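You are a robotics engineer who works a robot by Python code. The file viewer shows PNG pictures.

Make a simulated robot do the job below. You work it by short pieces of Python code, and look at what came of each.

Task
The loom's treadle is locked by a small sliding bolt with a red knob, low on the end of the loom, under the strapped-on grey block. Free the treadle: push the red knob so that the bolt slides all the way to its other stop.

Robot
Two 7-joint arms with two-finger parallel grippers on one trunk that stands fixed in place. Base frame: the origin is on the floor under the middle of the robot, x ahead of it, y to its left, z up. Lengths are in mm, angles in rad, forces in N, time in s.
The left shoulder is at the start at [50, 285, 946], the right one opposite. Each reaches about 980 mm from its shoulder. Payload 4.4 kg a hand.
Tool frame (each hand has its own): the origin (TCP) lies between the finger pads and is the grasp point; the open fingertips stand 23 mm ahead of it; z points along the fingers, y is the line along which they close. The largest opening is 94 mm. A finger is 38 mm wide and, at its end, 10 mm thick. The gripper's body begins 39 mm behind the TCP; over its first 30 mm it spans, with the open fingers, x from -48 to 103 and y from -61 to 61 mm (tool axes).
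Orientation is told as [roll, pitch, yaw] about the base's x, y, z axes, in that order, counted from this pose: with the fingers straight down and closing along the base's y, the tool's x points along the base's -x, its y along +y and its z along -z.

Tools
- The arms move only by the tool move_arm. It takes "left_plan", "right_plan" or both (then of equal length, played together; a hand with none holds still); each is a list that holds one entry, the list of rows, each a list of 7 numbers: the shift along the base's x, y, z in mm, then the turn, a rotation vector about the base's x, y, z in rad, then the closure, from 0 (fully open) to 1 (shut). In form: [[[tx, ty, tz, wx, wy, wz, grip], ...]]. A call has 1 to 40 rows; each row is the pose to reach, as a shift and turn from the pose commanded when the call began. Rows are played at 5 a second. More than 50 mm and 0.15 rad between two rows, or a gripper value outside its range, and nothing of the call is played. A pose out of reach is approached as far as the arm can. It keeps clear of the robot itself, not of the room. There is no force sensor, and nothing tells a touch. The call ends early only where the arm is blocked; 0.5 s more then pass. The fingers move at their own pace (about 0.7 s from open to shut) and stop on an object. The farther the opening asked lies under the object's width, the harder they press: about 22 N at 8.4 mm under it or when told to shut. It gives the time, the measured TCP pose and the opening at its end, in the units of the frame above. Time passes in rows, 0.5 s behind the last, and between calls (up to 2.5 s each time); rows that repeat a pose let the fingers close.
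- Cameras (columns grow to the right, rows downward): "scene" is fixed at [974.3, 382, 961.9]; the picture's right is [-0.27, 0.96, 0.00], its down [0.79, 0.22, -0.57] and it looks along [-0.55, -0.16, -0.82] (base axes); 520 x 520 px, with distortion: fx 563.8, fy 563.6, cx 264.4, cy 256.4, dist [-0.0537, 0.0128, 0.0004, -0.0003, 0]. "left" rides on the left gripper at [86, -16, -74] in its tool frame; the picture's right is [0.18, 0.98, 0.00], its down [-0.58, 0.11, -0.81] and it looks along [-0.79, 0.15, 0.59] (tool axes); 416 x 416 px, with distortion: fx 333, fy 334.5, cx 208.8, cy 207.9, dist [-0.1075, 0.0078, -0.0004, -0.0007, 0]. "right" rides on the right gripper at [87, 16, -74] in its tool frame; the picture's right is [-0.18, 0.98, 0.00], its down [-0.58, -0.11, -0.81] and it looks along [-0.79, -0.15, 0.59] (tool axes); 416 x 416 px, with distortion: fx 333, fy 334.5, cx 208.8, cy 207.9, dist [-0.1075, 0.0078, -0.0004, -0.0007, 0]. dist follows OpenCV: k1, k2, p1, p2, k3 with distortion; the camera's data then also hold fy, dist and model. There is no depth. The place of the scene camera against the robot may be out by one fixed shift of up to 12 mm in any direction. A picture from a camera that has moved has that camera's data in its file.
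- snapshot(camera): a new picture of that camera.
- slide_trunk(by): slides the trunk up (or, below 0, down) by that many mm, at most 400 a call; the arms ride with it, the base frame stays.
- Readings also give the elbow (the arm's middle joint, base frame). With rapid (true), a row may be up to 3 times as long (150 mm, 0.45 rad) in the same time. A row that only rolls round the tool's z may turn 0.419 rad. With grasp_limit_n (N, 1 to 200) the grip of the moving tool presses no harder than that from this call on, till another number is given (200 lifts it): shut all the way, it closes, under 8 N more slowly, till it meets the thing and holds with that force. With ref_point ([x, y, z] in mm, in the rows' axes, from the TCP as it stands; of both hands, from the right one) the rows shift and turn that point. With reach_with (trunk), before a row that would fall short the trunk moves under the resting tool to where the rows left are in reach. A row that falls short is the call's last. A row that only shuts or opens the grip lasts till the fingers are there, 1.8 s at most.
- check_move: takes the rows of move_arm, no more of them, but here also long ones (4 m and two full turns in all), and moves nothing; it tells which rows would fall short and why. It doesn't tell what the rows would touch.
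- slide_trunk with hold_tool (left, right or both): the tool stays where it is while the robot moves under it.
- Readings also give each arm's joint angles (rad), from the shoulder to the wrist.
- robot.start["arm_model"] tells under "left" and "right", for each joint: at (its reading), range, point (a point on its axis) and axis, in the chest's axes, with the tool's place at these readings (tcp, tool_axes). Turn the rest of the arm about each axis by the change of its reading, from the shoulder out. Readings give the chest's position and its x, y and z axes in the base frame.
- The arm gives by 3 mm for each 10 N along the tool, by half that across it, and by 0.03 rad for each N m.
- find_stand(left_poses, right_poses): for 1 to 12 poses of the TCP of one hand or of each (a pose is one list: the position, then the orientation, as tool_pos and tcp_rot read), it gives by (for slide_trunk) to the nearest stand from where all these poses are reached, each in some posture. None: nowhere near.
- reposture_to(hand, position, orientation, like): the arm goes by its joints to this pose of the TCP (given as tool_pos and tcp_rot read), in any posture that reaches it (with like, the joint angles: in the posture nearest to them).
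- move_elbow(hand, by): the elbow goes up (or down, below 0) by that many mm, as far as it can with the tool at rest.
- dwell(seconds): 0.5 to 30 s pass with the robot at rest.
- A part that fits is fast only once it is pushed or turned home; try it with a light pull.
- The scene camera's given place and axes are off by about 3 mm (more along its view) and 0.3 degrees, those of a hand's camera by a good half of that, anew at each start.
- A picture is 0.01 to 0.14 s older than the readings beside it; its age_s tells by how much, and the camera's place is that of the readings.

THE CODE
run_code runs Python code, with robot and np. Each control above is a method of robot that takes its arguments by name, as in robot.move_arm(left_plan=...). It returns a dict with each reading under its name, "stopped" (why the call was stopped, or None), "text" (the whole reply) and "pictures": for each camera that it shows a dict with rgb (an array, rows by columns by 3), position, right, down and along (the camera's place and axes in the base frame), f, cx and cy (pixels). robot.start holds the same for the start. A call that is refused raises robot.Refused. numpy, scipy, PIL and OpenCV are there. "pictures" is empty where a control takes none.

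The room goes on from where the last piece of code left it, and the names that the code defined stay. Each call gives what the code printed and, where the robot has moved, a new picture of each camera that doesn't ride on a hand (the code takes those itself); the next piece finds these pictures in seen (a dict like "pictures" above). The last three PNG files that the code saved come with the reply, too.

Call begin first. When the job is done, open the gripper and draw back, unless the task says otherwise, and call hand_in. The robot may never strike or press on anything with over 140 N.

Request:
begin()

```text
The code runs in /workdir/runs/start0.
time_s: 0.0
left_tool_pos: [301.9, 412.6, 443.3]
left_tcp_rot: [0.0, 0.0, 0.0]
left_finger_gap: 94.0
left_joint angles: [-0.452, 0.527, 0.031, 2.103, 0.485, -1.6, 0.234]
left_elbow: [-88.8, 499.9, 610.8]
right_tool_pos: [432.8, 13.3, 507.8]
right_tcp_rot: [0.0, 0.0, -0.002]
right_finger_gap: 94.2
right_joint angles: [0.642, 0.23, -1.227, 1.745, 0.686, -1.737, 1.272]
right_elbow: [306.0, -363.0, 622.1]
trunk travel left (down, up): [-25.0, 538.0]
chest position: [0.3, 0.0, 945.2]
chest axes: [[1.0, -0.0004, 0.0], [0.0004, 1.0, 0.0], [0.0, 0.0, 1.0]]
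at 0 s; pictures: scene
```

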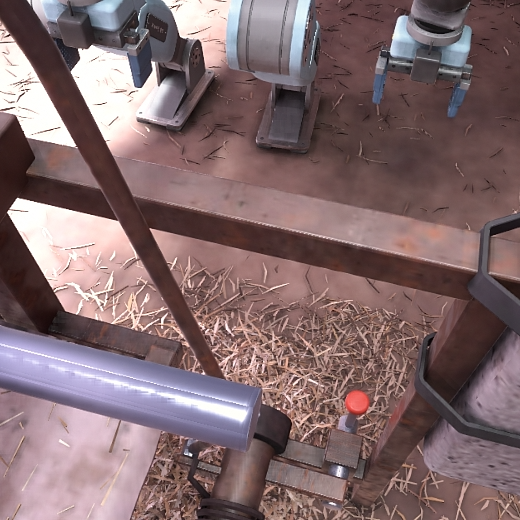

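```python
from PIL import Image
import cv2, json
print(robot.start.keys())
print(robot.start['arm_model'])
def snap(c, name=None, scale=2):
    r = robot.snapshot(camera=c)
    p = r['pictures'][c]
    im = Image.fromarray(p['rgb'])
    im = im.resize((im.width*scale, im.height*scale), Image.LANCZOS)
    im.save(name or f'{c}.png')
    return p
P={}
for c in ['scene','left','right']:
    P[c]=snap(c)
    print(c,{k:v for k,v in P[c].items() if k!='rgb'})
```

```text
dict_keys(['stopped', 'text', 'time_s', 'left_tool_pos', 'left_tcp_rot', 'left_finger_gap', 'left_joint angles', 'left_elbow', 'right_tool_pos', 'right_tcp_rot', 'right_finger_gap', 'right_joint angles', 'right_elbow', 'trunk travel left (down, up)', 'chest position', 'chest axes', 'pictures', 'arm_model'])
{'left': {'at': [-0.45204, 0.52709, 0.03107, 2.1026, 0.48503, -1.60099, 0.2337], 'range': [[-1.15192, 2.96706], [-0.40143, 2.56563], [-2.56563, 2.56563], [0.03491, 2.51327], [-2.86234, 2.86234], [-2.00713, 2.00713], [-3.00197, 3.00197]], 'point': [[50.0, 209.4, 0.0], [50.0, 285.0, 0.0], [2.4, 348.4, -98.0], [-90.4, 496.8, -335.0], [36.7, 476.1, -348.8], [301.2, 413.0, -340.6], [301.2, 413.0, -395.6]], 'axis': [[0.0, -1.0, 0.0], [0.8996, 0.0, -0.4368], [0.3775, -0.503, 0.7775], [-0.1916, -0.8639, -0.4659], [-0.9723, 0.2319, -0.0301], [-0.232, -0.9727, 0.0001], [0.0, 0.0001, 1.0]], 'slides': [False, False, False, False, False, False, False], 'tcp': [301.2, 413.0, -502.6], 'tool_axes': [[-1.0, 0.0003, 0.0], [0.0003, 1.0, -0.0001], [0.0, -0.0001, -1.0]]}, 'right': {'at': [0.64193, 0.23021, -1.22662, 1.74603, 0.68591, -1.73678, 1.27235], 'range': [[-1.15192, 2.96706], [-0.40143, 2.56563], [-2.56563, 2.56563], [0.03491, 2.51327], [-2.86234, 2.86234], [-2.00713, 2.00713], [-3.00197, 3.00197]], 'point': [[50.0, -209.4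, 0.0], [50.0, -285.0, 0.0], [123.4, -313.8, -98.3], [302.8, -362.5, -326.9], [352.9, -243.2, -321.0], [432.1, 13.1, -276.0], [432.1, 13.1, -331.0]], 'axis': [[0.0, -1.0, 0.0], [-0.801, 0.0, -0.5987], [0.5829, -0.2282, -0.7799], [0.708, -0.3284, 0.6252], [0.291, 0.9423, 0.1655], [0.9554, -0.2952, 0.0007], [0.0008, 0.0, -1.0]], 'slides': [False, False, False, False, False, False, False], 'tcp': [432.2, 13.1, -438.0], 'tool_axes': [[-1.0, 0.0013, -0.0008], [0.0013, 1.0, 0.0], [0.0008, 0.0, -1.0]]}}
scene {'position': array([974.3, 382. , 961.9]), 'right': array([-0.2723,  0.9622,  0.    ]), 'down': array([ 0.7898,  0.2235, -0.5712]), 'along': array([-0.5496, -0.1556, -0.8208]), 'f': 563.8, 'cx': 264.4, 'cy': 256.4, 'fy': 563.6, 'dist': array([-0.0537,  0.0128,  0.0004, -0.0003,  0.    ]), 'model': 'radial', 'age_s': 0.094}
left {'position': array([214.3, 398.3, 517. ]), 'right': array([-0.1829,  0.9831, -0.001 ]), 'down': array([0.583 , 0.1093, 0.8051]), 'along': array([ 0.7916,  0.1467, -0.5932]), 'f': 333.0, 'cx': 208.8, 'cy': 207.9, 'fy': 334.5, 'dist': array([-0.1075,  0.0078, -0.0004, -0.0007,  0.    ]), 'model': 'radial', 'age_s': 0.027}
right {'position': array([346. ,  30.2, 581.9]), 'right': array([ 1.850e-01,  9.828e-01, -4.000e-04]), 'down': array([ 0.5812, -0.1091,  0.8064]), 'along': array([ 0.7925, -0.1494, -0.5913]), 'f': 333.0, 'cx': 208.8, 'cy': 207.9, 'fy': 334.5, 'dist': array([-0.1075,  0.0078, -0.0004, -0.0007,  0.    ]), 'model': 'radial', 'age_s': 0.023}
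at 0 s; pictures: scene.png, left.png, right.png
```

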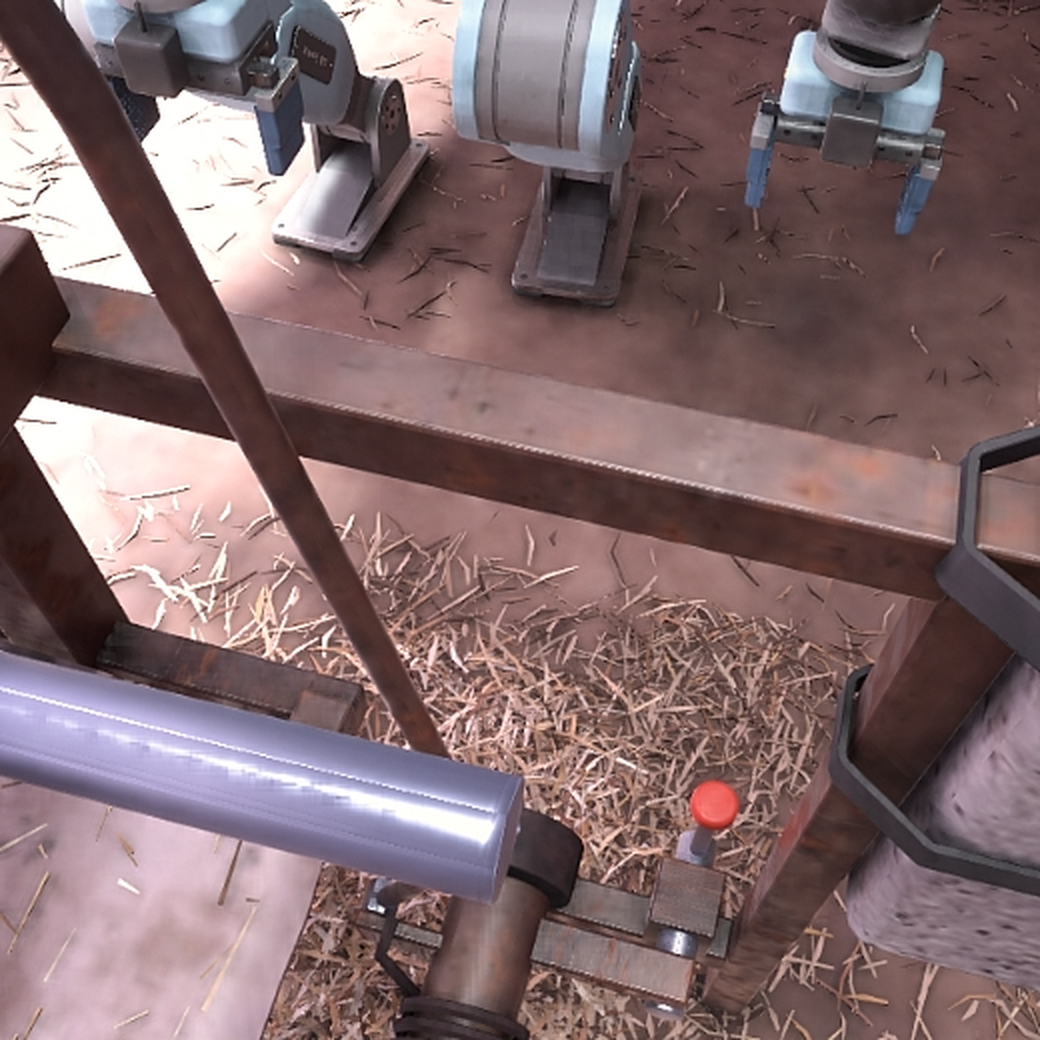

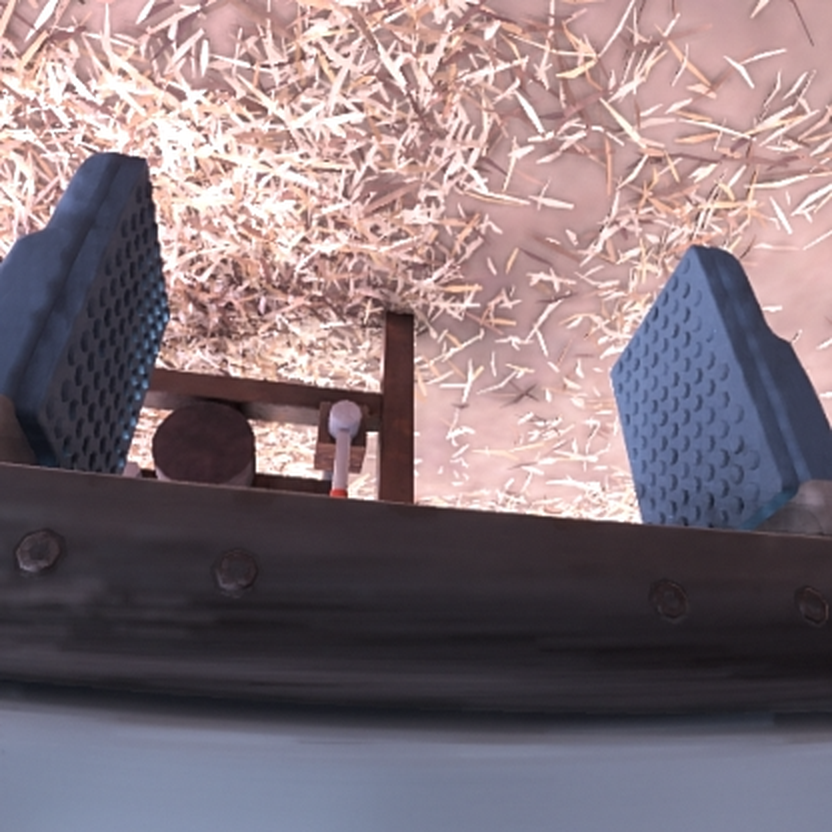

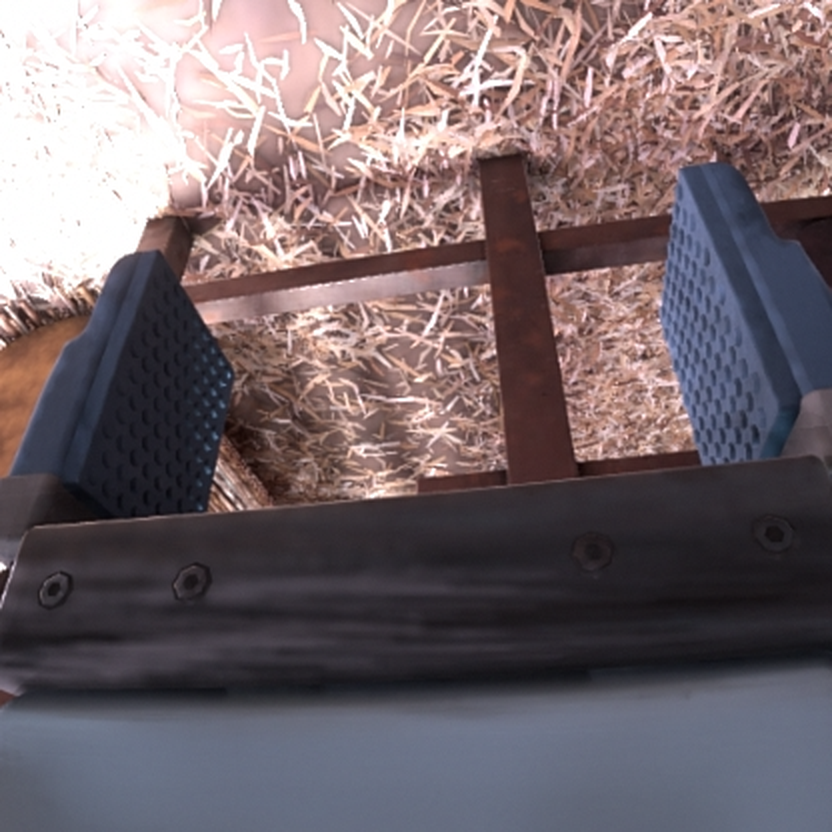

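```python
def ray(p,u,v):
    K=np.array([[p['f'],0,p['cx']],[0,p.get('fy',p['f']),p['cy']],[0,0,1.]])
    xy=cv2.undistortPoints(np.array([[[u,v]]],float),K,np.array(p['dist'],float))[0,0]
    d=np.array(p['right'])*xy[0]+np.array(p['down'])*xy[1]+np.array(p['along'])
    return np.array(p['position'],float), d/np.linalg.norm(d)
def tri(*obs):
    A=np.zeros((3,3));b=np.zeros(3);rs=[]
    for p,u,v in obs:
        o,d=ray(p,u,v);M=np.eye(3)-np.outer(d,d);A+=M;b+=M@o;rs.append((o,d))
    X=np.linalg.solve(A,b)
    return X.round(1),[round(float(np.linalg.norm(np.cross(X-o,d))),1) for o,d in rs]
def proj(p,X):
    X=np.atleast_2d(np.array(X,float))-np.array(p['position'])
    Rm=np.array([p['right'],p['down'],p['along']])
    c=X@Rm.T
    K=np.array([[p['f'],0,p['cx']],[0,p.get('fy',p['f']),p['cy']],[0,0,1.]])
    return cv2.projectPoints(c,np.zeros(3),np.zeros(3),K,np.array(p['dist'],float))[0][:,0]
def onplane(p,u,v,ax,val):
    o,d=ray(p,u,v);return (o+d*(val-o[ax])/d[ax]).round(1)
def crop(p,box,name,scale=5,gamma=1.0):
    a=p['rgb'] if gamma==1 else (255*(p['rgb']/255.)**gamma).astype(np.uint8)
    im=Image.fromarray(a).crop(box);im=im.resize((im.width*scale,im.height*scale),Image.BICUBIC);im.save(name)
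print(tri((P['scene'],357,402.5),(P['left'],169.5,250)))
print(tri((P['scene'],347.5,423),(P['left'],172,208)))
print(onplane(P['left'],200,157,2,0), onplane(P['right'],252,78,2,0))
crop(P['scene'],(260,340,440,520),'a.png',5)
crop(P['left'],(60,130,240,270),'b.png',5)
```

```text
(array([690.3, 424.4, 253.4]), [2.5, 2.5])
(array([690.2, 422.7, 169.6]), [2.1, 2.1])
[725.2 473.4   0. ] [721.3  45.4   0. ]
at 0 s; pictures: a.png, b.png
```

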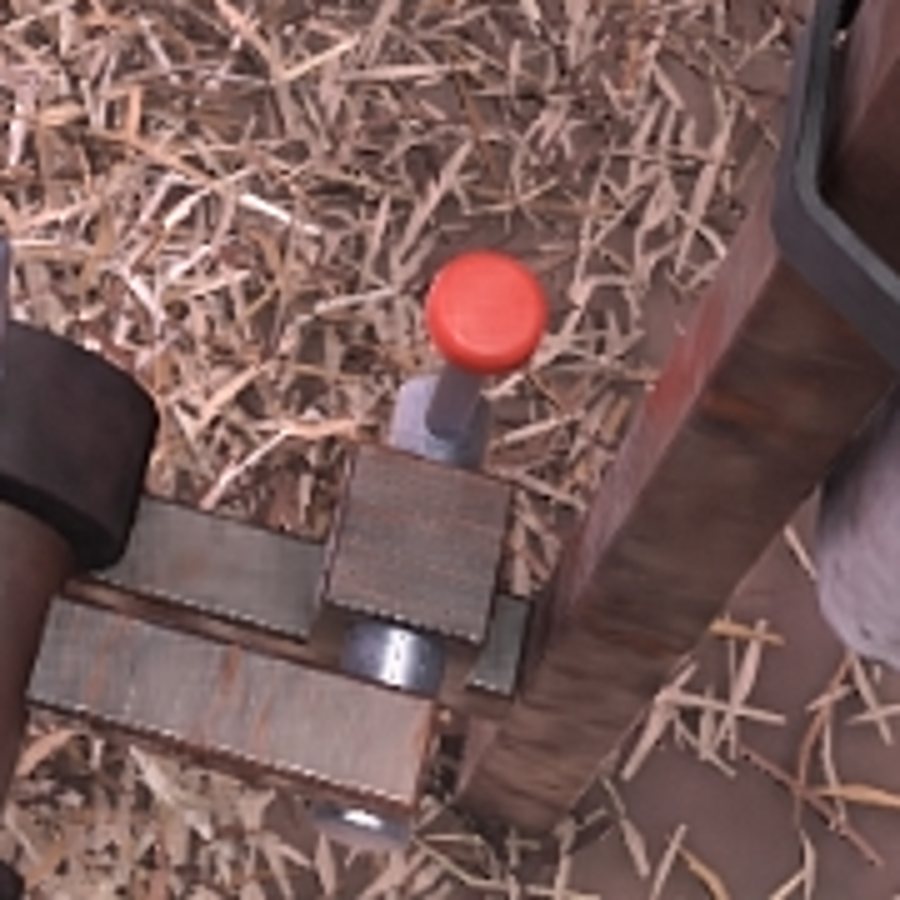

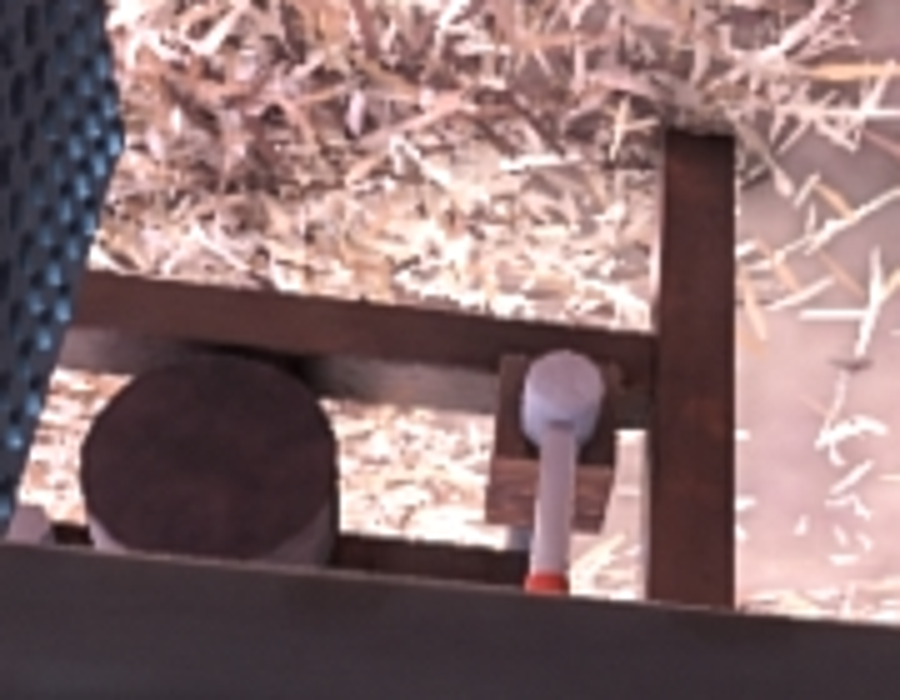

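```python
from scipy.spatial.transform import Rotation as Rot
R0=np.diag([-1.,1,-1])
def Rrpy(rpy): return Rot.from_euler('xyz',rpy).as_matrix()
state={'left':dict(pos=np.array([301.9,412.6,443.3]),R=np.eye(3),g=0.),'right':dict(pos=np.array([432.8,13.3,507.8]),R=np.eye(3),g=0.)}
def rows_to(hand,pos=None,rpy=None,g=None,step=30,astep=0.1,R=None):
    s=state[hand]
    pos=s['pos'] if pos is None else np.array(pos,float)
    Rt=(s['R'] if rpy is None else Rrpy(rpy)) if R is None else R
    g=s['g'] if g is None else g
    d=pos-s['pos'];w=Rot.from_matrix(Rt@s['R'].T).as_rotvec()
    n=max(1,int(np.ceil(np.linalg.norm(d)/step)),int(np.ceil(np.linalg.norm(w)/astep)))
    rows=[[*(d*i/n),*(w*i/n),g] for i in range(1,n+1)]
    return [[float(x) for x in r] for r in rows],pos,Rt,g
def show(r,hand='left'):
    print('t',r['time_s'],'stopped',r['stopped'],'pos',r[hand+'_tool_pos'],'rot',r[hand+'_tcp_rot'],'gap',r[hand+'_finger_gap'],'elbow',r[hand+'_elbow'],'q',r[hand+'_joint angles'],'chest',r['chest position'])
def go(hand,pos=None,rpy=None,g=None,step=30,astep=0.1,R=None,**kw):
    rows,pos,Rt,g=rows_to(hand,pos,rpy,g,step,astep,R)
    r=robot.move_arm(**{hand+'_plan':[rows]},**kw)
    if r['stopped']:
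        print(r['text'])
        state[hand]=dict(pos=np.array(r[hand+'_tool_pos'],float),R=Rrpy(r[hand+'_tcp_rot']),g=g)
    else: state[hand]=dict(pos=pos,R=Rt,g=g)
    show(r,hand)
    return r
def chk(hand,pos=None,rpy=None,R=None):
    rows,*_=rows_to(hand,pos,rpy,R=R)
    r=robot.check_move(**{hand+'_plan':[rows]});print(r['text'])
chk('left',rpy=[0,-0.6,0])
chk('left',rpy=[0,-1.1,0])
```

```text
every row is in reach
every row is in reach
at 0 s; pictures: scene
```

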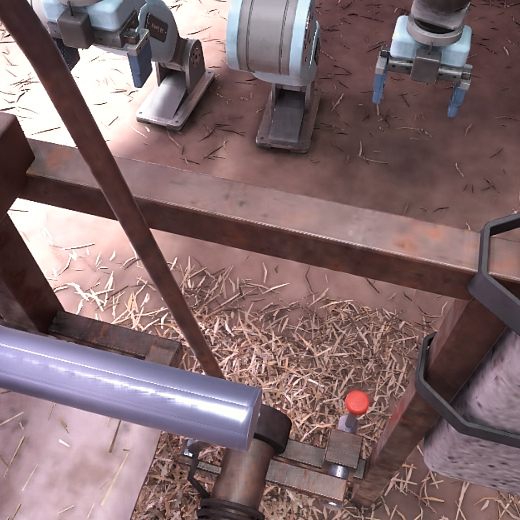

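```python
def snapL(name,scale=2,c='left'):
    p=robot.snapshot(camera=c)['pictures'][c]
    im=Image.fromarray(p['rgb']).resize((416*scale,416*scale),Image.LANCZOS)
    im.save(name); return p
go('left',rpy=[0,-0.5,0]); L1=snapL('a.png')
go('left',rpy=[0,-1.0,0]); L2=snapL('b.png')
for p in (L1,L2): print(p['position'],p['along'])
```

```text
t 1.5 stopped None pos [301.4, 412.8, 443.4] rot [-0.002, -0.502, 0.0] gap 94.0 elbow [-173.3, 462.2, 634.7] q [-0.67, 0.429, 0.122, 2.166, 0.332, -0.998, 0.168] chest [0.2, 0.0, 945.2]
t 3.0 stopped None pos [300.1, 413.1, 442.2] rot [-0.003, -0.999, -0.001] gap 94.0 elbow [-218.9, 416.9, 650.7] q [-0.787, 0.319, 0.148, 2.082, 0.264, -0.316, 0.091] chest [0.3, 0.0, 945.2]
[189.5 397.1 468. ] [ 0.9793  0.147  -0.1393]
[190.4 398.8 410.7] [0.9273 0.1466 0.3444]
at 3 s; pictures: scene, a.png, b.png
```

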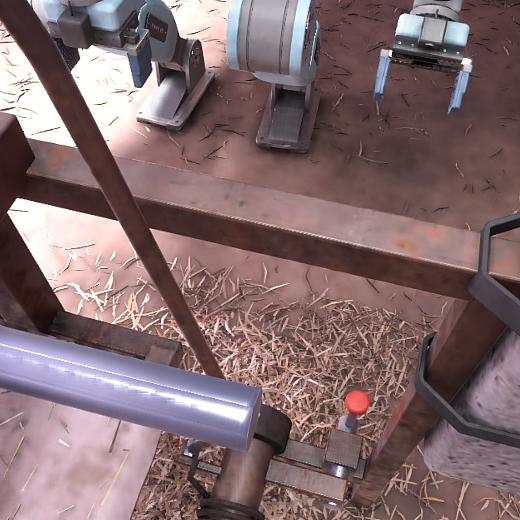

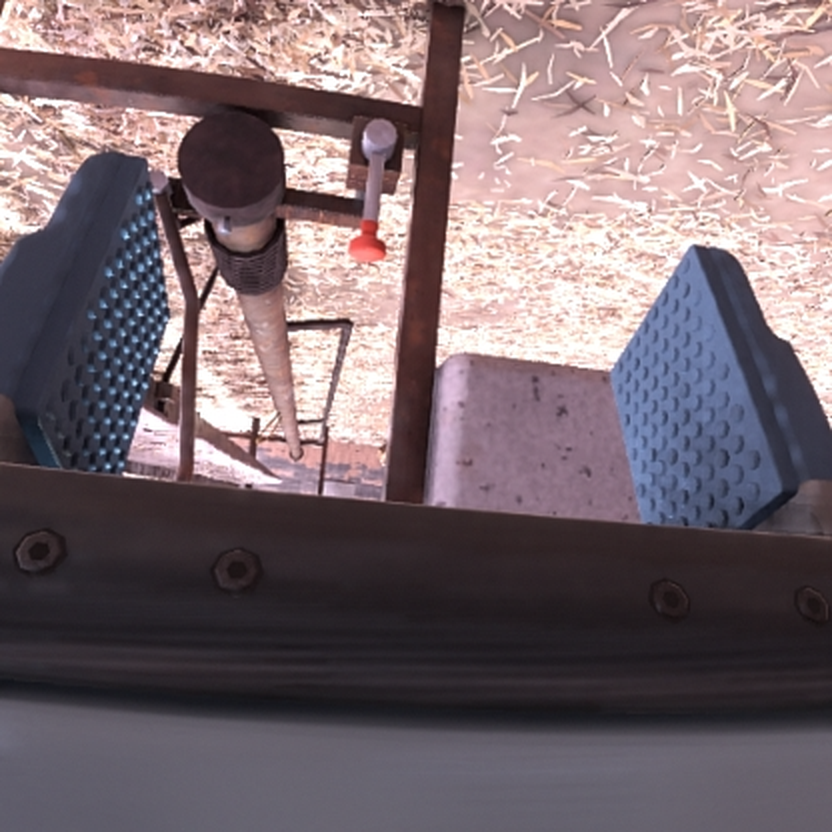

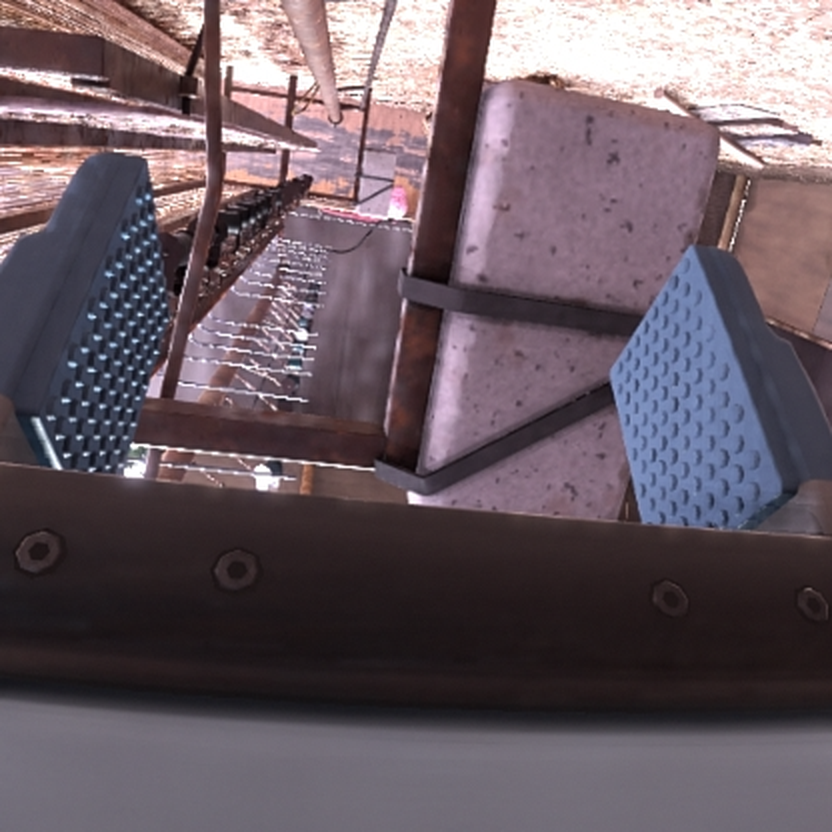

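```python
crop(L1,(70,30,250,170),'a.png',6,0.8)
S=P['scene'];L0=P['left']
print('knob',tri((S,357,402.5),(L1,184,126)))
print('bolt end',tri((L0,172.3,206),(L1,189.5,66)))
print('disc centre',tri((L0,101.5,222),(L1,116,80)))
print('post foot',tri((L0,193.5,156),(L1,217,1)))
print('block corner',tri((L1,232,177),(L2,252,40.5)))
for x in (700,720,740):
    print(x,'rail lower edge',onplane(L2,190,213,0,x),onplane(L2,80,200,0,x),'upper',onplane(L2,186,233,0,x),'scene rail',onplane(S,300,214,0,x),onplane(S,300,250,0,x))
    print('   post',onplane(L1,204,130,0,x),onplane(L1,223,130,0,x),'strap',onplane(L2,200,142,0,x))
```

```text
knob (array([696.8, 423.7, 269.7]), [2.1, 2.1])
bolt end (array([672. , 419.3, 178.6]), [0.6, 0.6])
disc centre (array([707.5, 303.4, 202.6]), [0.2, 0.2])
post foot (array([710.3, 456.9,  14.7]), [0.4, 0.4])
block corner (array([714.6, 506.6, 337.8]), [3.3, 3.3])
700 rail lower edge [700.  449.8 612.7] [700.  272.1 611.9] upper [700.  448.2 649.4] scene rail [700.  333.1 621.2] [700.  335.6 574. ]
   post [700.  454.6 270.2] [700.  485.7 265.5] strap [700.  448.7 495. ]
720 rail lower edge [720.  451.8 620.6] [720.  267.1 619.8] upper [720.  450.1 658.8] scene rail [720.  336.7 646.1] [720.  339.  602.2]
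   post [720.  456.8 262.5] [720.  489.1 257.6] strap [720.  450.6 498.3]
740 rail lower edge [740.  453.8 628.5] [740.  262.1 627.7] upper [740.  452.  668.2] scene rail [740.  340.2 670.9] [740.  342.4 630.5]
   post [740.  459.1 254.7] [740.  492.6 249.7] strap [740.  452.6 501.6]
at 3 s; pictures: a.png
```

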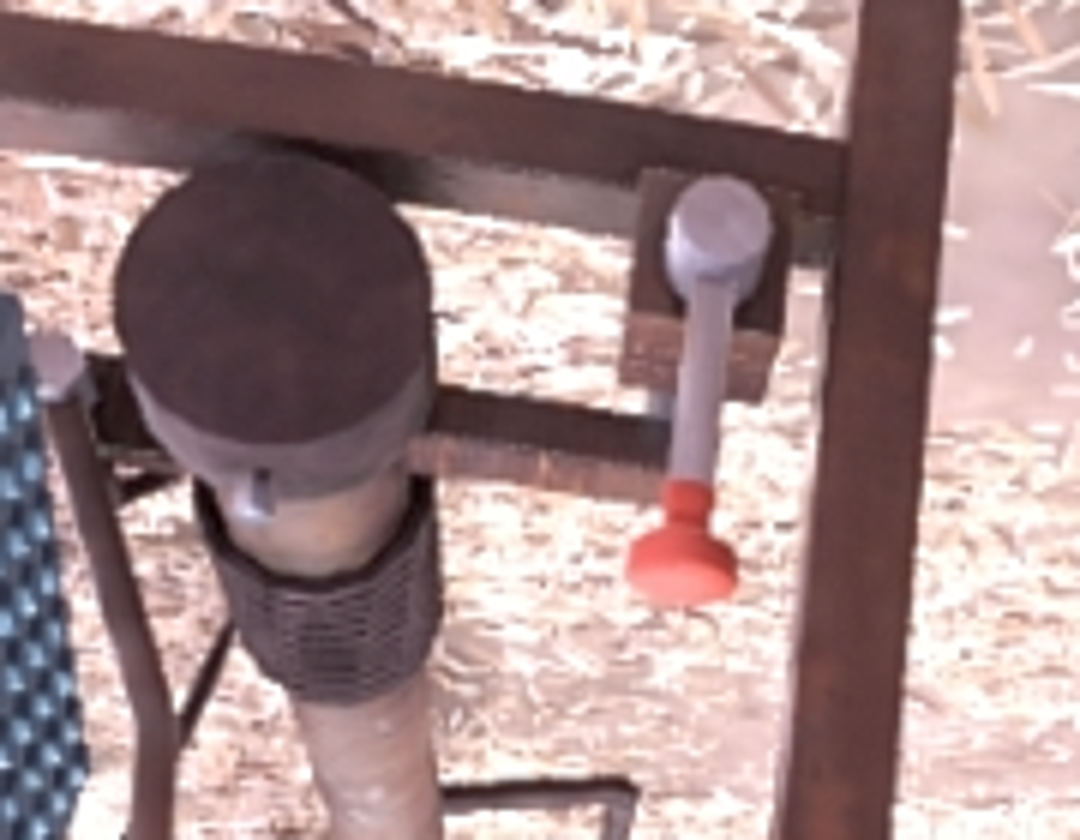

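```python
chk('left',[540,410,340],[0,-0.6,0])
go('left',[540,410,340],[0,-0.6,0]); L3=snapL('a.png')
go('left',[570,330,340],[0,-0.6,0.35]); L4=snapL('b.png')
for p in (L3,L4): print(p['position'],p['along'])
```

```text
every row is in reach
t 5.2 stopped None pos [538.1, 409.8, 338.8] rot [0.002, -0.599, -0.004] gap 94.0 elbow [53.5, 425.8, 549.9] q [-0.038, 0.346, -0.089, 1.491, 0.302, -0.829, 0.072] chest [0.2, 0.0, 945.2]
t 7.0 stopped None pos [569.4, 329.6, 340.4] rot [0.007, -0.603, 0.351] gap 94.0 elbow [96.8, 379.5, 540.7] q [0.066, 0.243, -0.262, 1.45, -0.134, -0.972, 0.716] chest [0.3, 0.0, 945.4]
[423.1 395.5 351.2] [ 0.9887  0.1443 -0.0409]
[467.  277.3 353.3] [ 0.8756  0.4814 -0.0383]
at 7 s; pictures: scene, a.png, b.png
```

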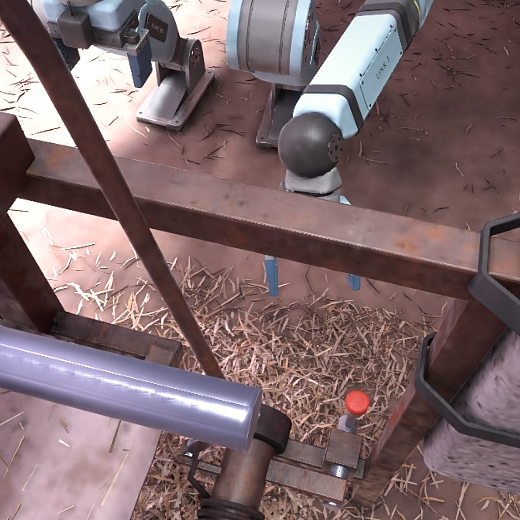

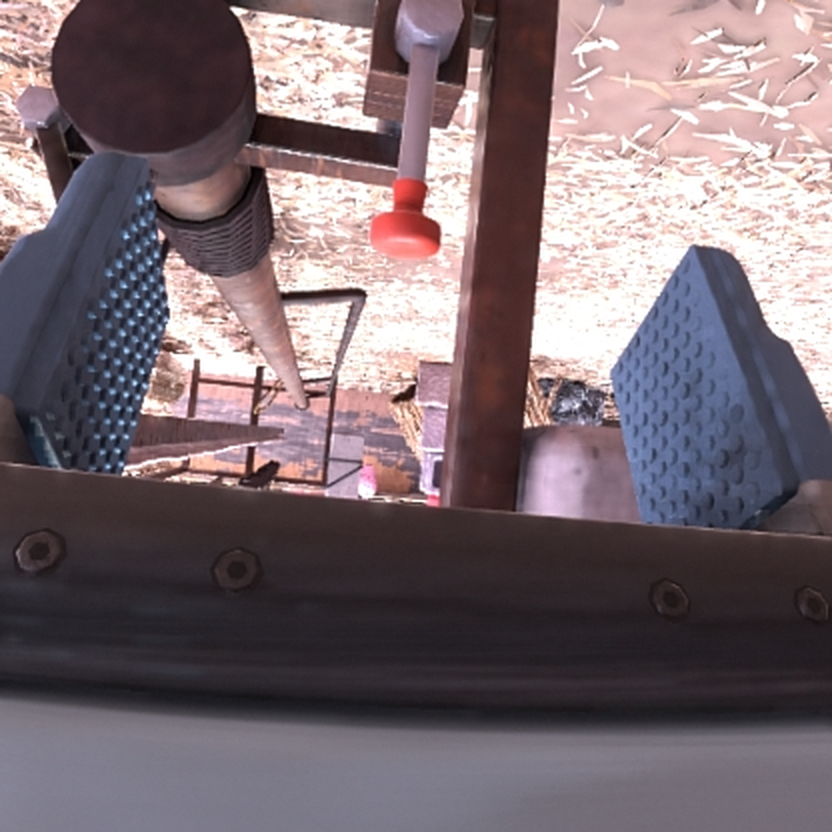

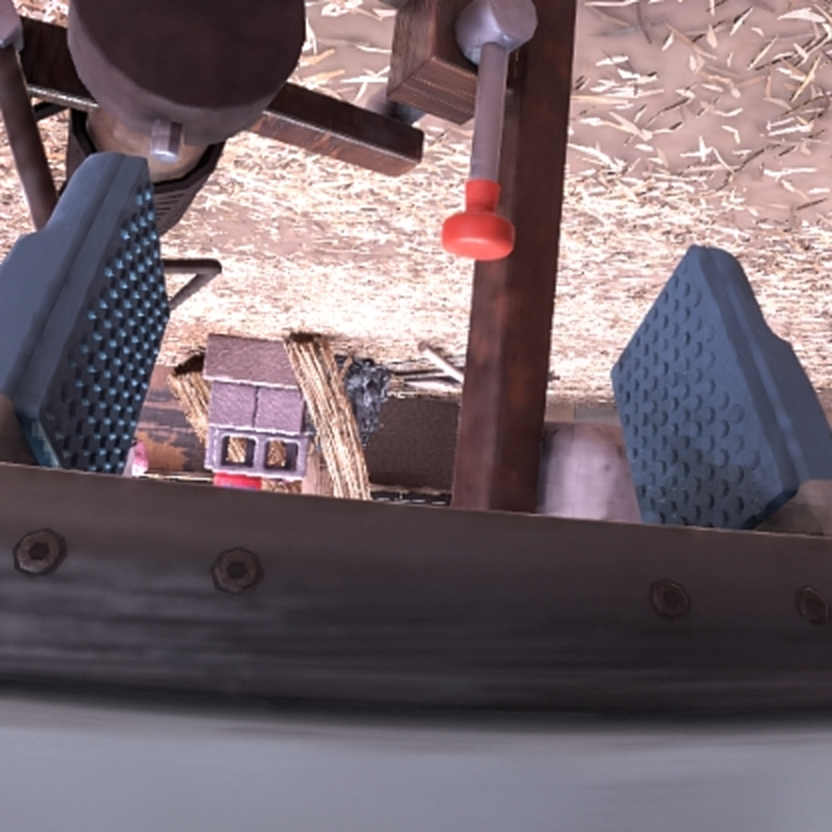

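```python
print('knob head',tri((L3,202.7,117),(L4,239,117.5),(L1,184,124.5)))
print('neck bottom',tri((L3,205,93),(L4,241.5,93)))
print('guide top front -y corner',tri((L3,184.3,34),(L4,214,29)))
print('guide top back -y corner',tri((L3,182,57),(L4,193.5,49)))
print('guide top front +y corner',tri((L3,233,42),(L4,259,40)))
for z in (205,210,215):
    print(z,[onplane(S,260+u/5,340+v/5,2,z) for u,v in [(357,447),(512,483),(485,640),(326,603)]])
for z in (205,210,215,220):
    print('arm',z,[onplane(S,260+u/5,340+v/5,2,z) for u,v in [(432,700),(412,803)]],onplane(L4,211.5,80,2,z),onplane(L4,198,88,2,z))
go('left',[590,350,290],[0,-0.45,0.35]); L5=snapL('a.png')
print(L5['position'])
```

```text
knob head (array([694. , 421.8, 266.8]), [1.3, 0.2, 1.4])
neck bottom (array([693.6, 421.9, 245.5]), [0.4, 0.4])
guide top front -y corner (array([711.3, 399.4, 187.4]), [1.4, 1.4])
guide top back -y corner (array([753.2, 400.4, 188.4]), [1.0, 1.0])
guide top front +y corner (array([705.6, 443.2, 187. ]), [1.3, 1.3])
205 [array([717.4, 403.6, 205. ]), array([715.8, 445.9, 205. ]), array([758.5, 446.6, 205. ]), array([760.3, 404.4, 205. ])]
210 [array([719.1, 403.4, 210. ]), array([717.6, 445.4, 210. ]), array([759.9, 446.1, 210. ]), array([761.7, 404.3, 210. ])]
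215 [array([720.8, 403.3, 215. ]), array([719.3, 445. , 215. ]), array([761.3, 445.7, 215. ]), array([763.1, 404.2, 215. ])]
arm 205 [array([777.1, 436.2, 205. ]), array([803.3, 436.3, 205. ])] [772.9 433.4 205. ] [802.5 432.4 205. ]
arm 210 [array([778.4, 435.8, 210. ]), array([804.4, 436. , 210. ])] [762.5 428.1 210. ] [791.2 427.2 210. ]
arm 215 [array([779.7, 435.5, 215. ]), array([805.6, 435.6, 215. ])] [752.2 422.9 215. ] [779.9 421.9 215. ]
arm 220 [array([781. , 435.1, 220. ]), array([806.7, 435.2, 220. ])] [741.9 417.6 220. ] [768.5 416.7 220. ]
t 7.8 stopped None pos [588.6, 349.1, 289.8] rot [-0.001, -0.456, 0.353] gap 94.0 elbow [141.0, 380.4, 545.0] q [0.178, 0.239, -0.26, 1.213, 0.017, -0.951, 0.621] chest [0.2, 0.0, 945.5]
[491.2 297.9 317.4]
at 8 s; pictures: scene, a.png
```

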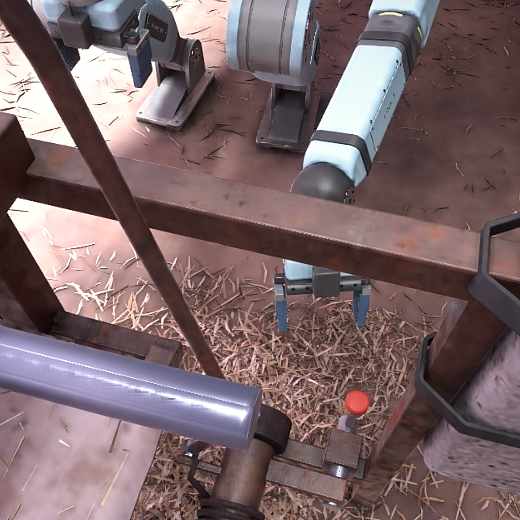

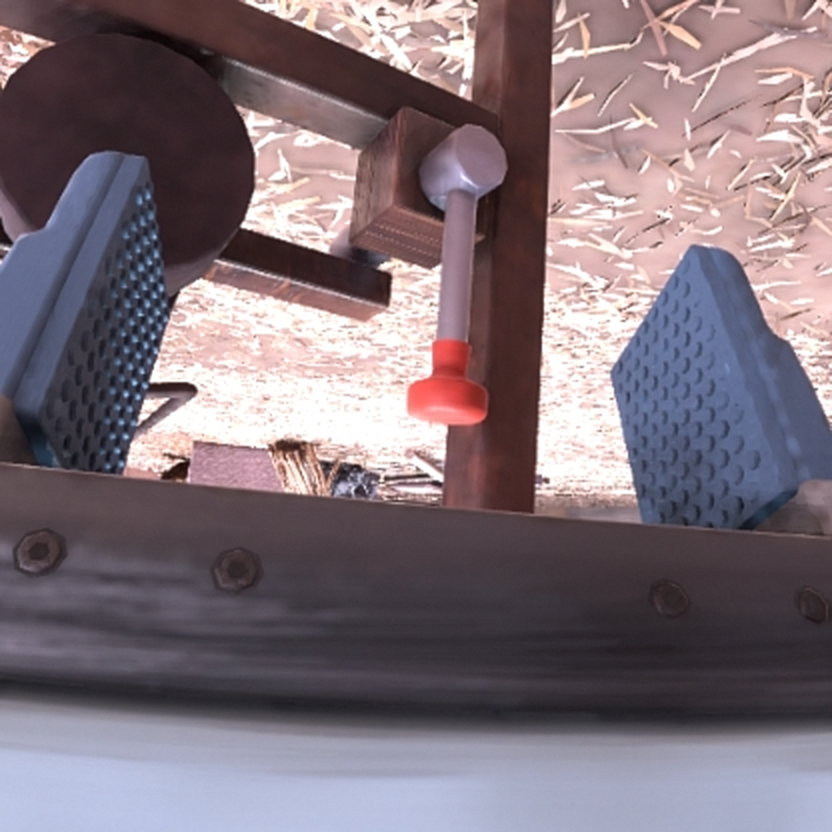

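```python
def vline(*obs):
    A=[];b=[]
    for p,u,v in obs:
        o,d=ray(p,u,v);n=np.array([-d[1],d[0]]);n/=np.linalg.norm(n);A.append(n);b.append(n@o[:2])
    A=np.array(A);b=np.array(b);x=np.linalg.lstsq(A,b,rcond=None)[0];return x.round(1),(A@x-b).round(1)
print('post +y front edge',vline((L3,270,125),(L4,277,160),(L5,271,200),(L1,221,150)))
print('post -y back edge',vline((L3,226,180),(L4,231,200),(L5,222.5,235),(L1,200,160)))
print('post -y front edge',vline((L3,231,180),(L4,243,200),(L5,235.5,235)))
print('knob head',tri((L3,202.7,117),(L4,239,117.5),(L5,223.7,200.5)))
print('bolt end',tri((L5,237.5,77),(L4,257,8),(L1,189.5,66)))
print('set screw',tri((L4,83,79),(L1,112,116)))
crop(L5,(140,30,320,270),'a.png',4,0.7)
crop(L4,(180,100,320,260),'b.png',5,0.6)
def Rtool(a,phi): return (Rot.from_euler('x',phi)*Rot.from_euler('y',-a)*Rot.from_euler('z',np.pi/2)).as_matrix()
RT=Rtool(np.radians(32),np.radians(15)); T=RT@R0
print(T.T, Rot.from_matrix(RT).as_euler('xyz'))
```

```text
post +y front edge (array([722.4, 489.3]), array([-0.3,  0. ,  0. ,  0.2]))
post -y back edge (array([751.4, 458.2]), array([ 0.2, -0.1,  0.1, -0.2]))
post -y front edge (array([731.1, 458.9]), array([-0. , -0.1,  0.1]))
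knob head (array([694.6, 422.2, 266.1]), [0.7, 0.4, 0.3])
bolt end (array([680.2, 419.3, 174.8]), [1.7, 2.3, 1.0])
set screw (array([731.3, 302. , 255.7]), [0.0, 0.0])
[[-2.22044605e-16 -9.65925826e-01 -2.58819045e-01]
 [-8.48048096e-01  1.37153198e-01 -5.11862703e-01]
 [ 5.29919264e-01  2.19490998e-01 -8.19151558e-01]] [-0.55850536 -0.26179939  1.57079633]
at 8 s; pictures: a.png, b.png
```

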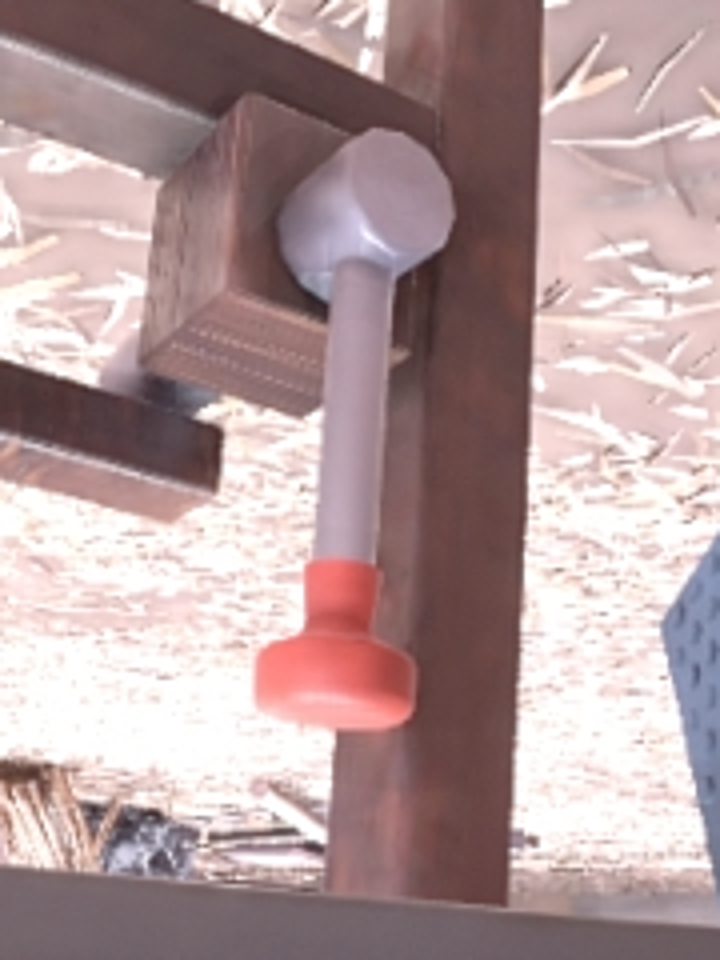

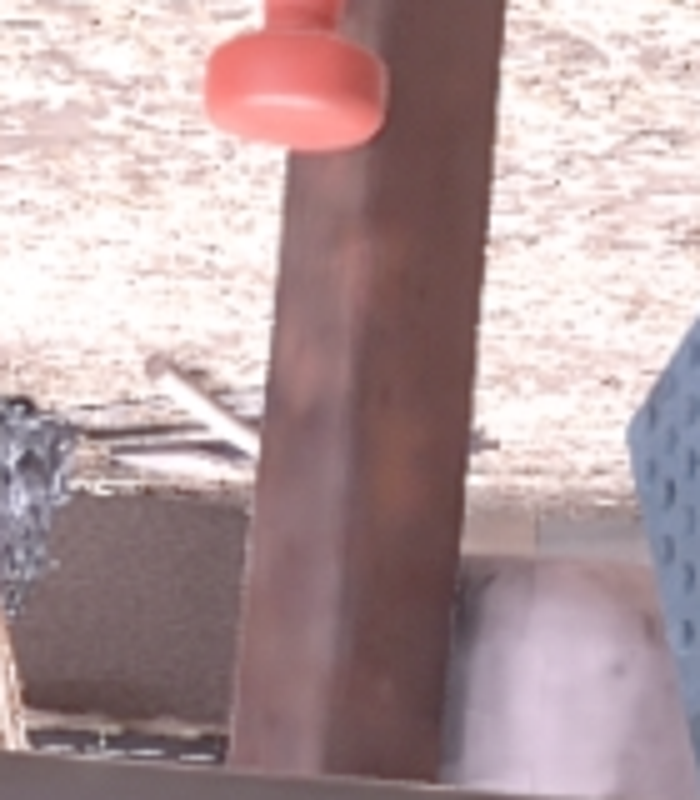

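```python
def Rtool(b,phi): return (Rot.from_euler('y',-b)*Rot.from_euler('x',phi)*Rot.from_euler('z',np.pi/2)).as_matrix()
RT=Rtool(np.radians(30),np.radians(14)); T=RT@R0
print(T.T.round(3), Rot.from_matrix(RT).as_euler('xyz'))
K=np.array([694.6,422.2,266.1]); C=K+[13.5,0,4.5]
Pc=C-T@np.array([-2,-47,4.]); print('contact TCP',Pc)
def boxpts(x,y,z,n=9): return np.array([[a,b,c] for a in np.linspace(*x,n) for b in np.linspace(*y,n) for c in np.linspace(*z,n)])
parts={'far finger':boxpts((-19,19),(-68,-47),(-39,23)),'near finger':boxpts((-19,19),(47,68),(-39,23)),'body':boxpts((-48,103),(-61,61),(-69,-39)),'back':boxpts((-50,115),(-65,65),(-110,-69)),'wrist':boxpts((-50,50),(-50,50),(-215,-110))}
obst={'post':((721,751),(458,489),(0,660)),'block':((690,850),(490,680),(335,720)),'collar':((705,755),(255,351),(150,258)),'guide':((710,754),(399,445),(140,190)),'bolt':((678,820),(408,436),(150,180)),'rail':((690,760),(0,460),(600,660)),'knob':((680,709.5),(407,437),(245,273))}
def clear(pos,T):
    out={}
    for on,b in obst.items():
        b=np.array(b);best=(1e9,'')
        for pn,pts in parts.items():
            w=pts@T.T+pos;d=np.linalg.norm(np.maximum(0,np.maximum(b[:,0]-w,w-b[:,1])),axis=1).min()
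            if d<best[0]:best=(round(float(d),1),pn)
        out[on]=best
    return out
P_in=Pc+[9,0,0]; P_up=P_in-35*T[:,2]+[0,0,8]; P_stage=P_up+[-80,-5,15]
for n,p in [('stage',P_stage),('up',P_up),('in',P_in),('end',Pc-[70,0,0])]:
    print(n,p.round(1),clear(p,T))
    chk('left',p,R=RT)
```

```text
[[ 0.121 -0.97  -0.21 ]
 [-0.866  0.    -0.5  ]
 [ 0.485  0.242 -0.84 ]] [-0.53675342 -0.21107433  1.69482048]
contact TCP [665.69813647 419.29172097 250.04218198]
stage [577.7 405.8 302.5] {'post': (80.6, 'far finger'), 'block': (76.1, 'far finger'), 'collar': (88.4, 'far finger'), 'guide': (136.8, 'far finger'), 'bolt': (131.9, 'far finger'), 'rail': (196.0, 'wrist'), 'knob': (52.0, 'far finger')}
every row is in reach
up [657.7 410.8 287.5] {'post': (23.2, 'far finger'), 'block': (42.2, 'body'), 'collar': (55.5, 'far finger'), 'guide': (94.3, 'near finger'), 'bolt': (77.7, 'near finger'), 'rail': (138.4, 'wrist'), 'knob': (16.4, 'far finger')}
every row is in reach
in [674.7 419.3 250. ] {'post': (14.7, 'far finger'), 'block': (35.5, 'body'), 'collar': (21.2, 'body'), 'guide': (60.2, 'far finger'), 'bolt': (38.4, 'near finger'), 'rail': (157.1, 'wrist'), 'knob': (5.4, 'far finger')}
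every row is in reach
end [595.7 419.3 250. ] {'post': (59.4, 'far finger'), 'block': (75.1, 'body'), 'collar': (66.7, 'far finger'), 'guide': (82.2, 'far finger'), 'bolt': (75.7, 'far finger'), 'rail': (209.6, 'wrist'), 'knob': (12.0, 'far finger')}
every row is in reach
at 8 s; pictures: scene
```

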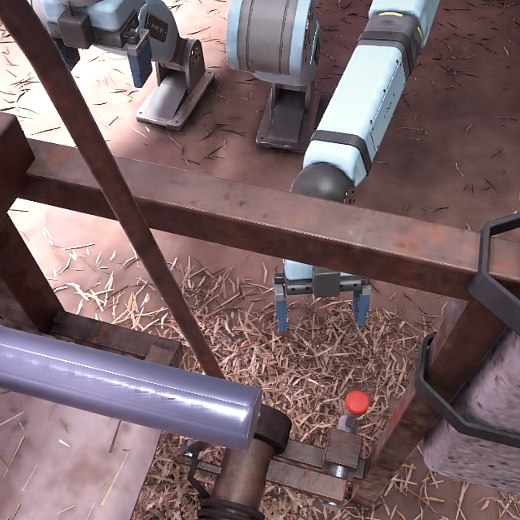

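```python
r=go('left',P_stage,R=RT); L6=snapL('a.png')
print(L6['position'],proj(L6,K))
```

```text
t 10.8 stopped None pos [576.0, 407.2, 301.4] rot [-0.536, -0.212, 1.695] gap 94.0 elbow [111.2, 386.4, 543.4] q [0.101, 0.246, -0.138, 1.279, -0.094, -0.876, 1.859] chest [0.3, 0.0, 945.4]
[563.4 305.1 354.5] [[39.4637392  11.35997561]]
at 11 s; pictures: scene, a.png
```

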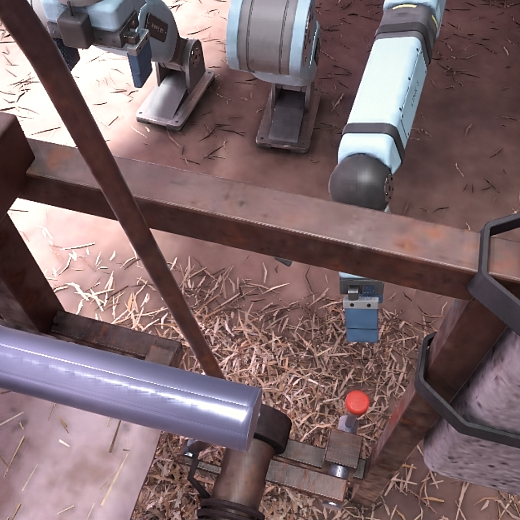

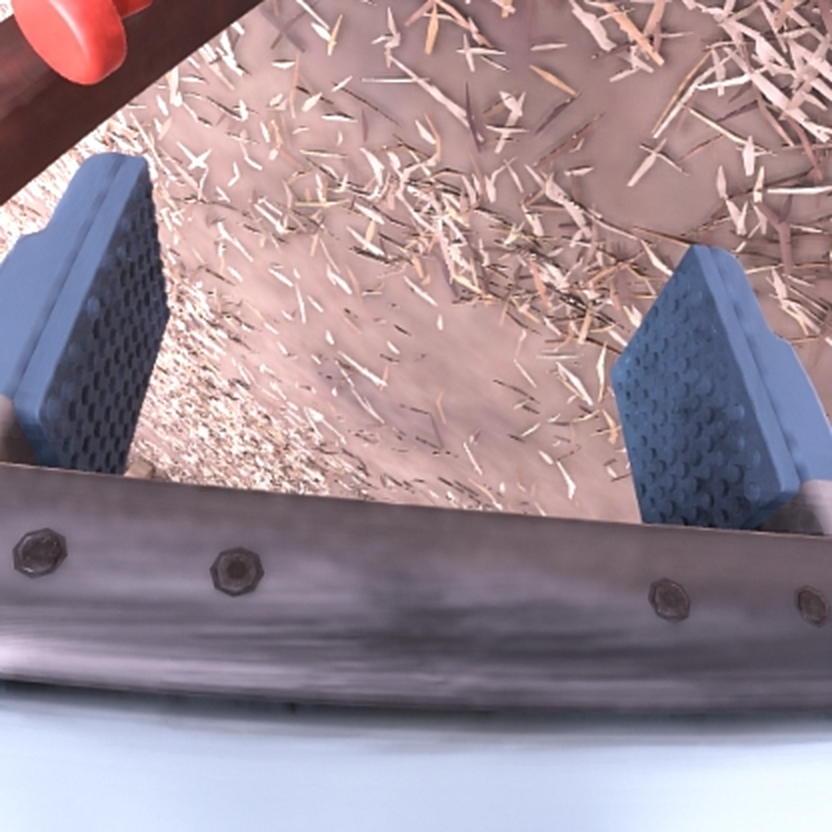

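```python
r=go('left',P_up+[0,0,5],step=15); L7=snapL('a.png')
print(L7['position'],proj(L7,K))
```

```text
t 12.3 stopped None pos [656.4, 411.1, 291.5] rot [-0.536, -0.212, 1.693] gap 94.0 elbow [201.8, 371.1, 563.5] q [0.326, 0.213, -0.161, 0.969, -0.093, -0.787, 1.833] chest [0.3, 0.0, 945.0]
[644.2 311.1 346.3] [[163.32269738  95.71341428]]
at 12 s; pictures: scene, a.png
```

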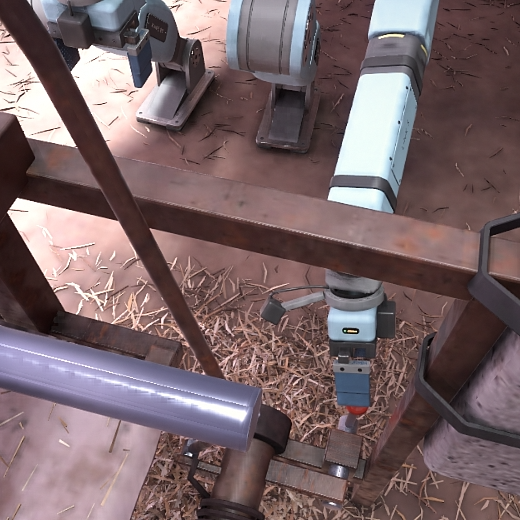

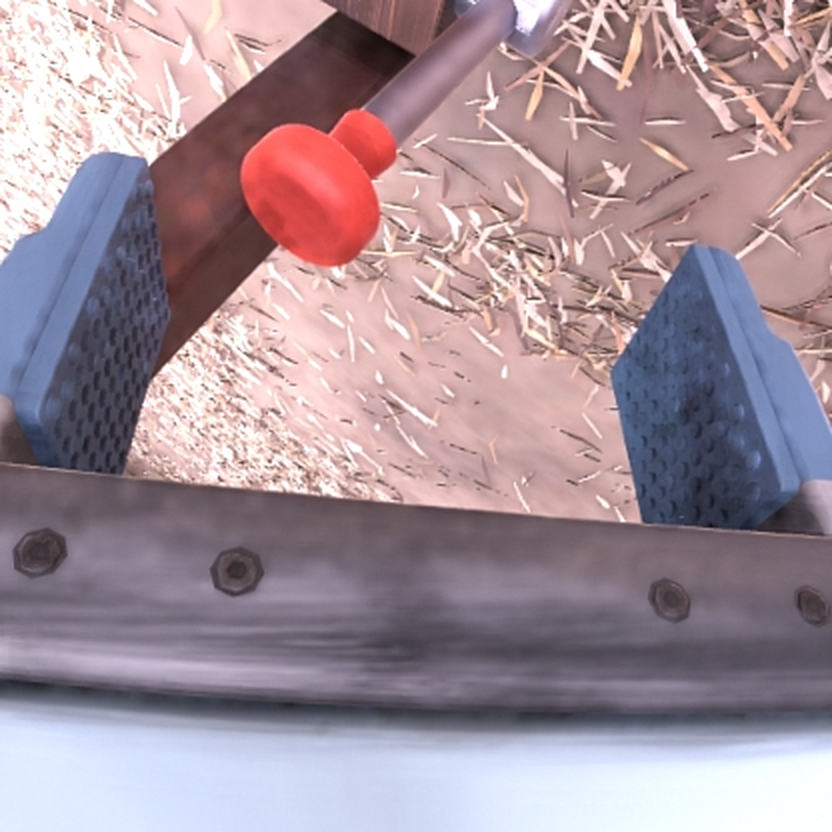

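```python
def redc(p):
    a=p['rgb'].astype(int);m=((a[...,0]>170)&(a[...,0]-a[...,1]>100)&(a[...,0]-a[...,2]>100)).astype(np.uint8)
    n,l,st,c=cv2.connectedComponentsWithStats(m)
    if n<2: return None
    i=1+np.argmax(st[1:,4]);return c[i].round(2),st[i]
K2,e=tri((L3,202.7,117),(L4,239,117.5),(L5,223.7,200.5),(L7,156.5,96.5));print(K2,e)
P_in=Pc+[11,0,0]
print(clear(P_in,T))
r=go('left',P_in-18*T[:,2],step=8); L8=snapL('a.png');print(proj(L8,K2),redc(L8))
```

```text
[696.9 423.3 265.8] [1.5, 0.4, 0.0, 1.4]
{'post': (14.7, 'far finger'), 'block': (35.5, 'body'), 'collar': (20.3, 'body'), 'guide': (60.2, 'far finger'), 'bolt': (36.8, 'near finger'), 'rail': (156.1, 'wrist'), 'knob': (7.1, 'far finger')}
t 13.5 stopped None pos [667.1, 415.5, 265.4] rot [-0.538, -0.214, 1.691] gap 94.0 elbow [224.6, 362.6, 571.3] q [0.391, 0.194, -0.162, 0.803, -0.113, -0.684, 1.841] chest [0.3, 0.0, 945.0]
[[135.49038073 147.84428458]] (array([146.09, 139.98]), array([ 105,   99,   79,   89, 4007], dtype=int32))
at 14 s; pictures: scene, a.png
```

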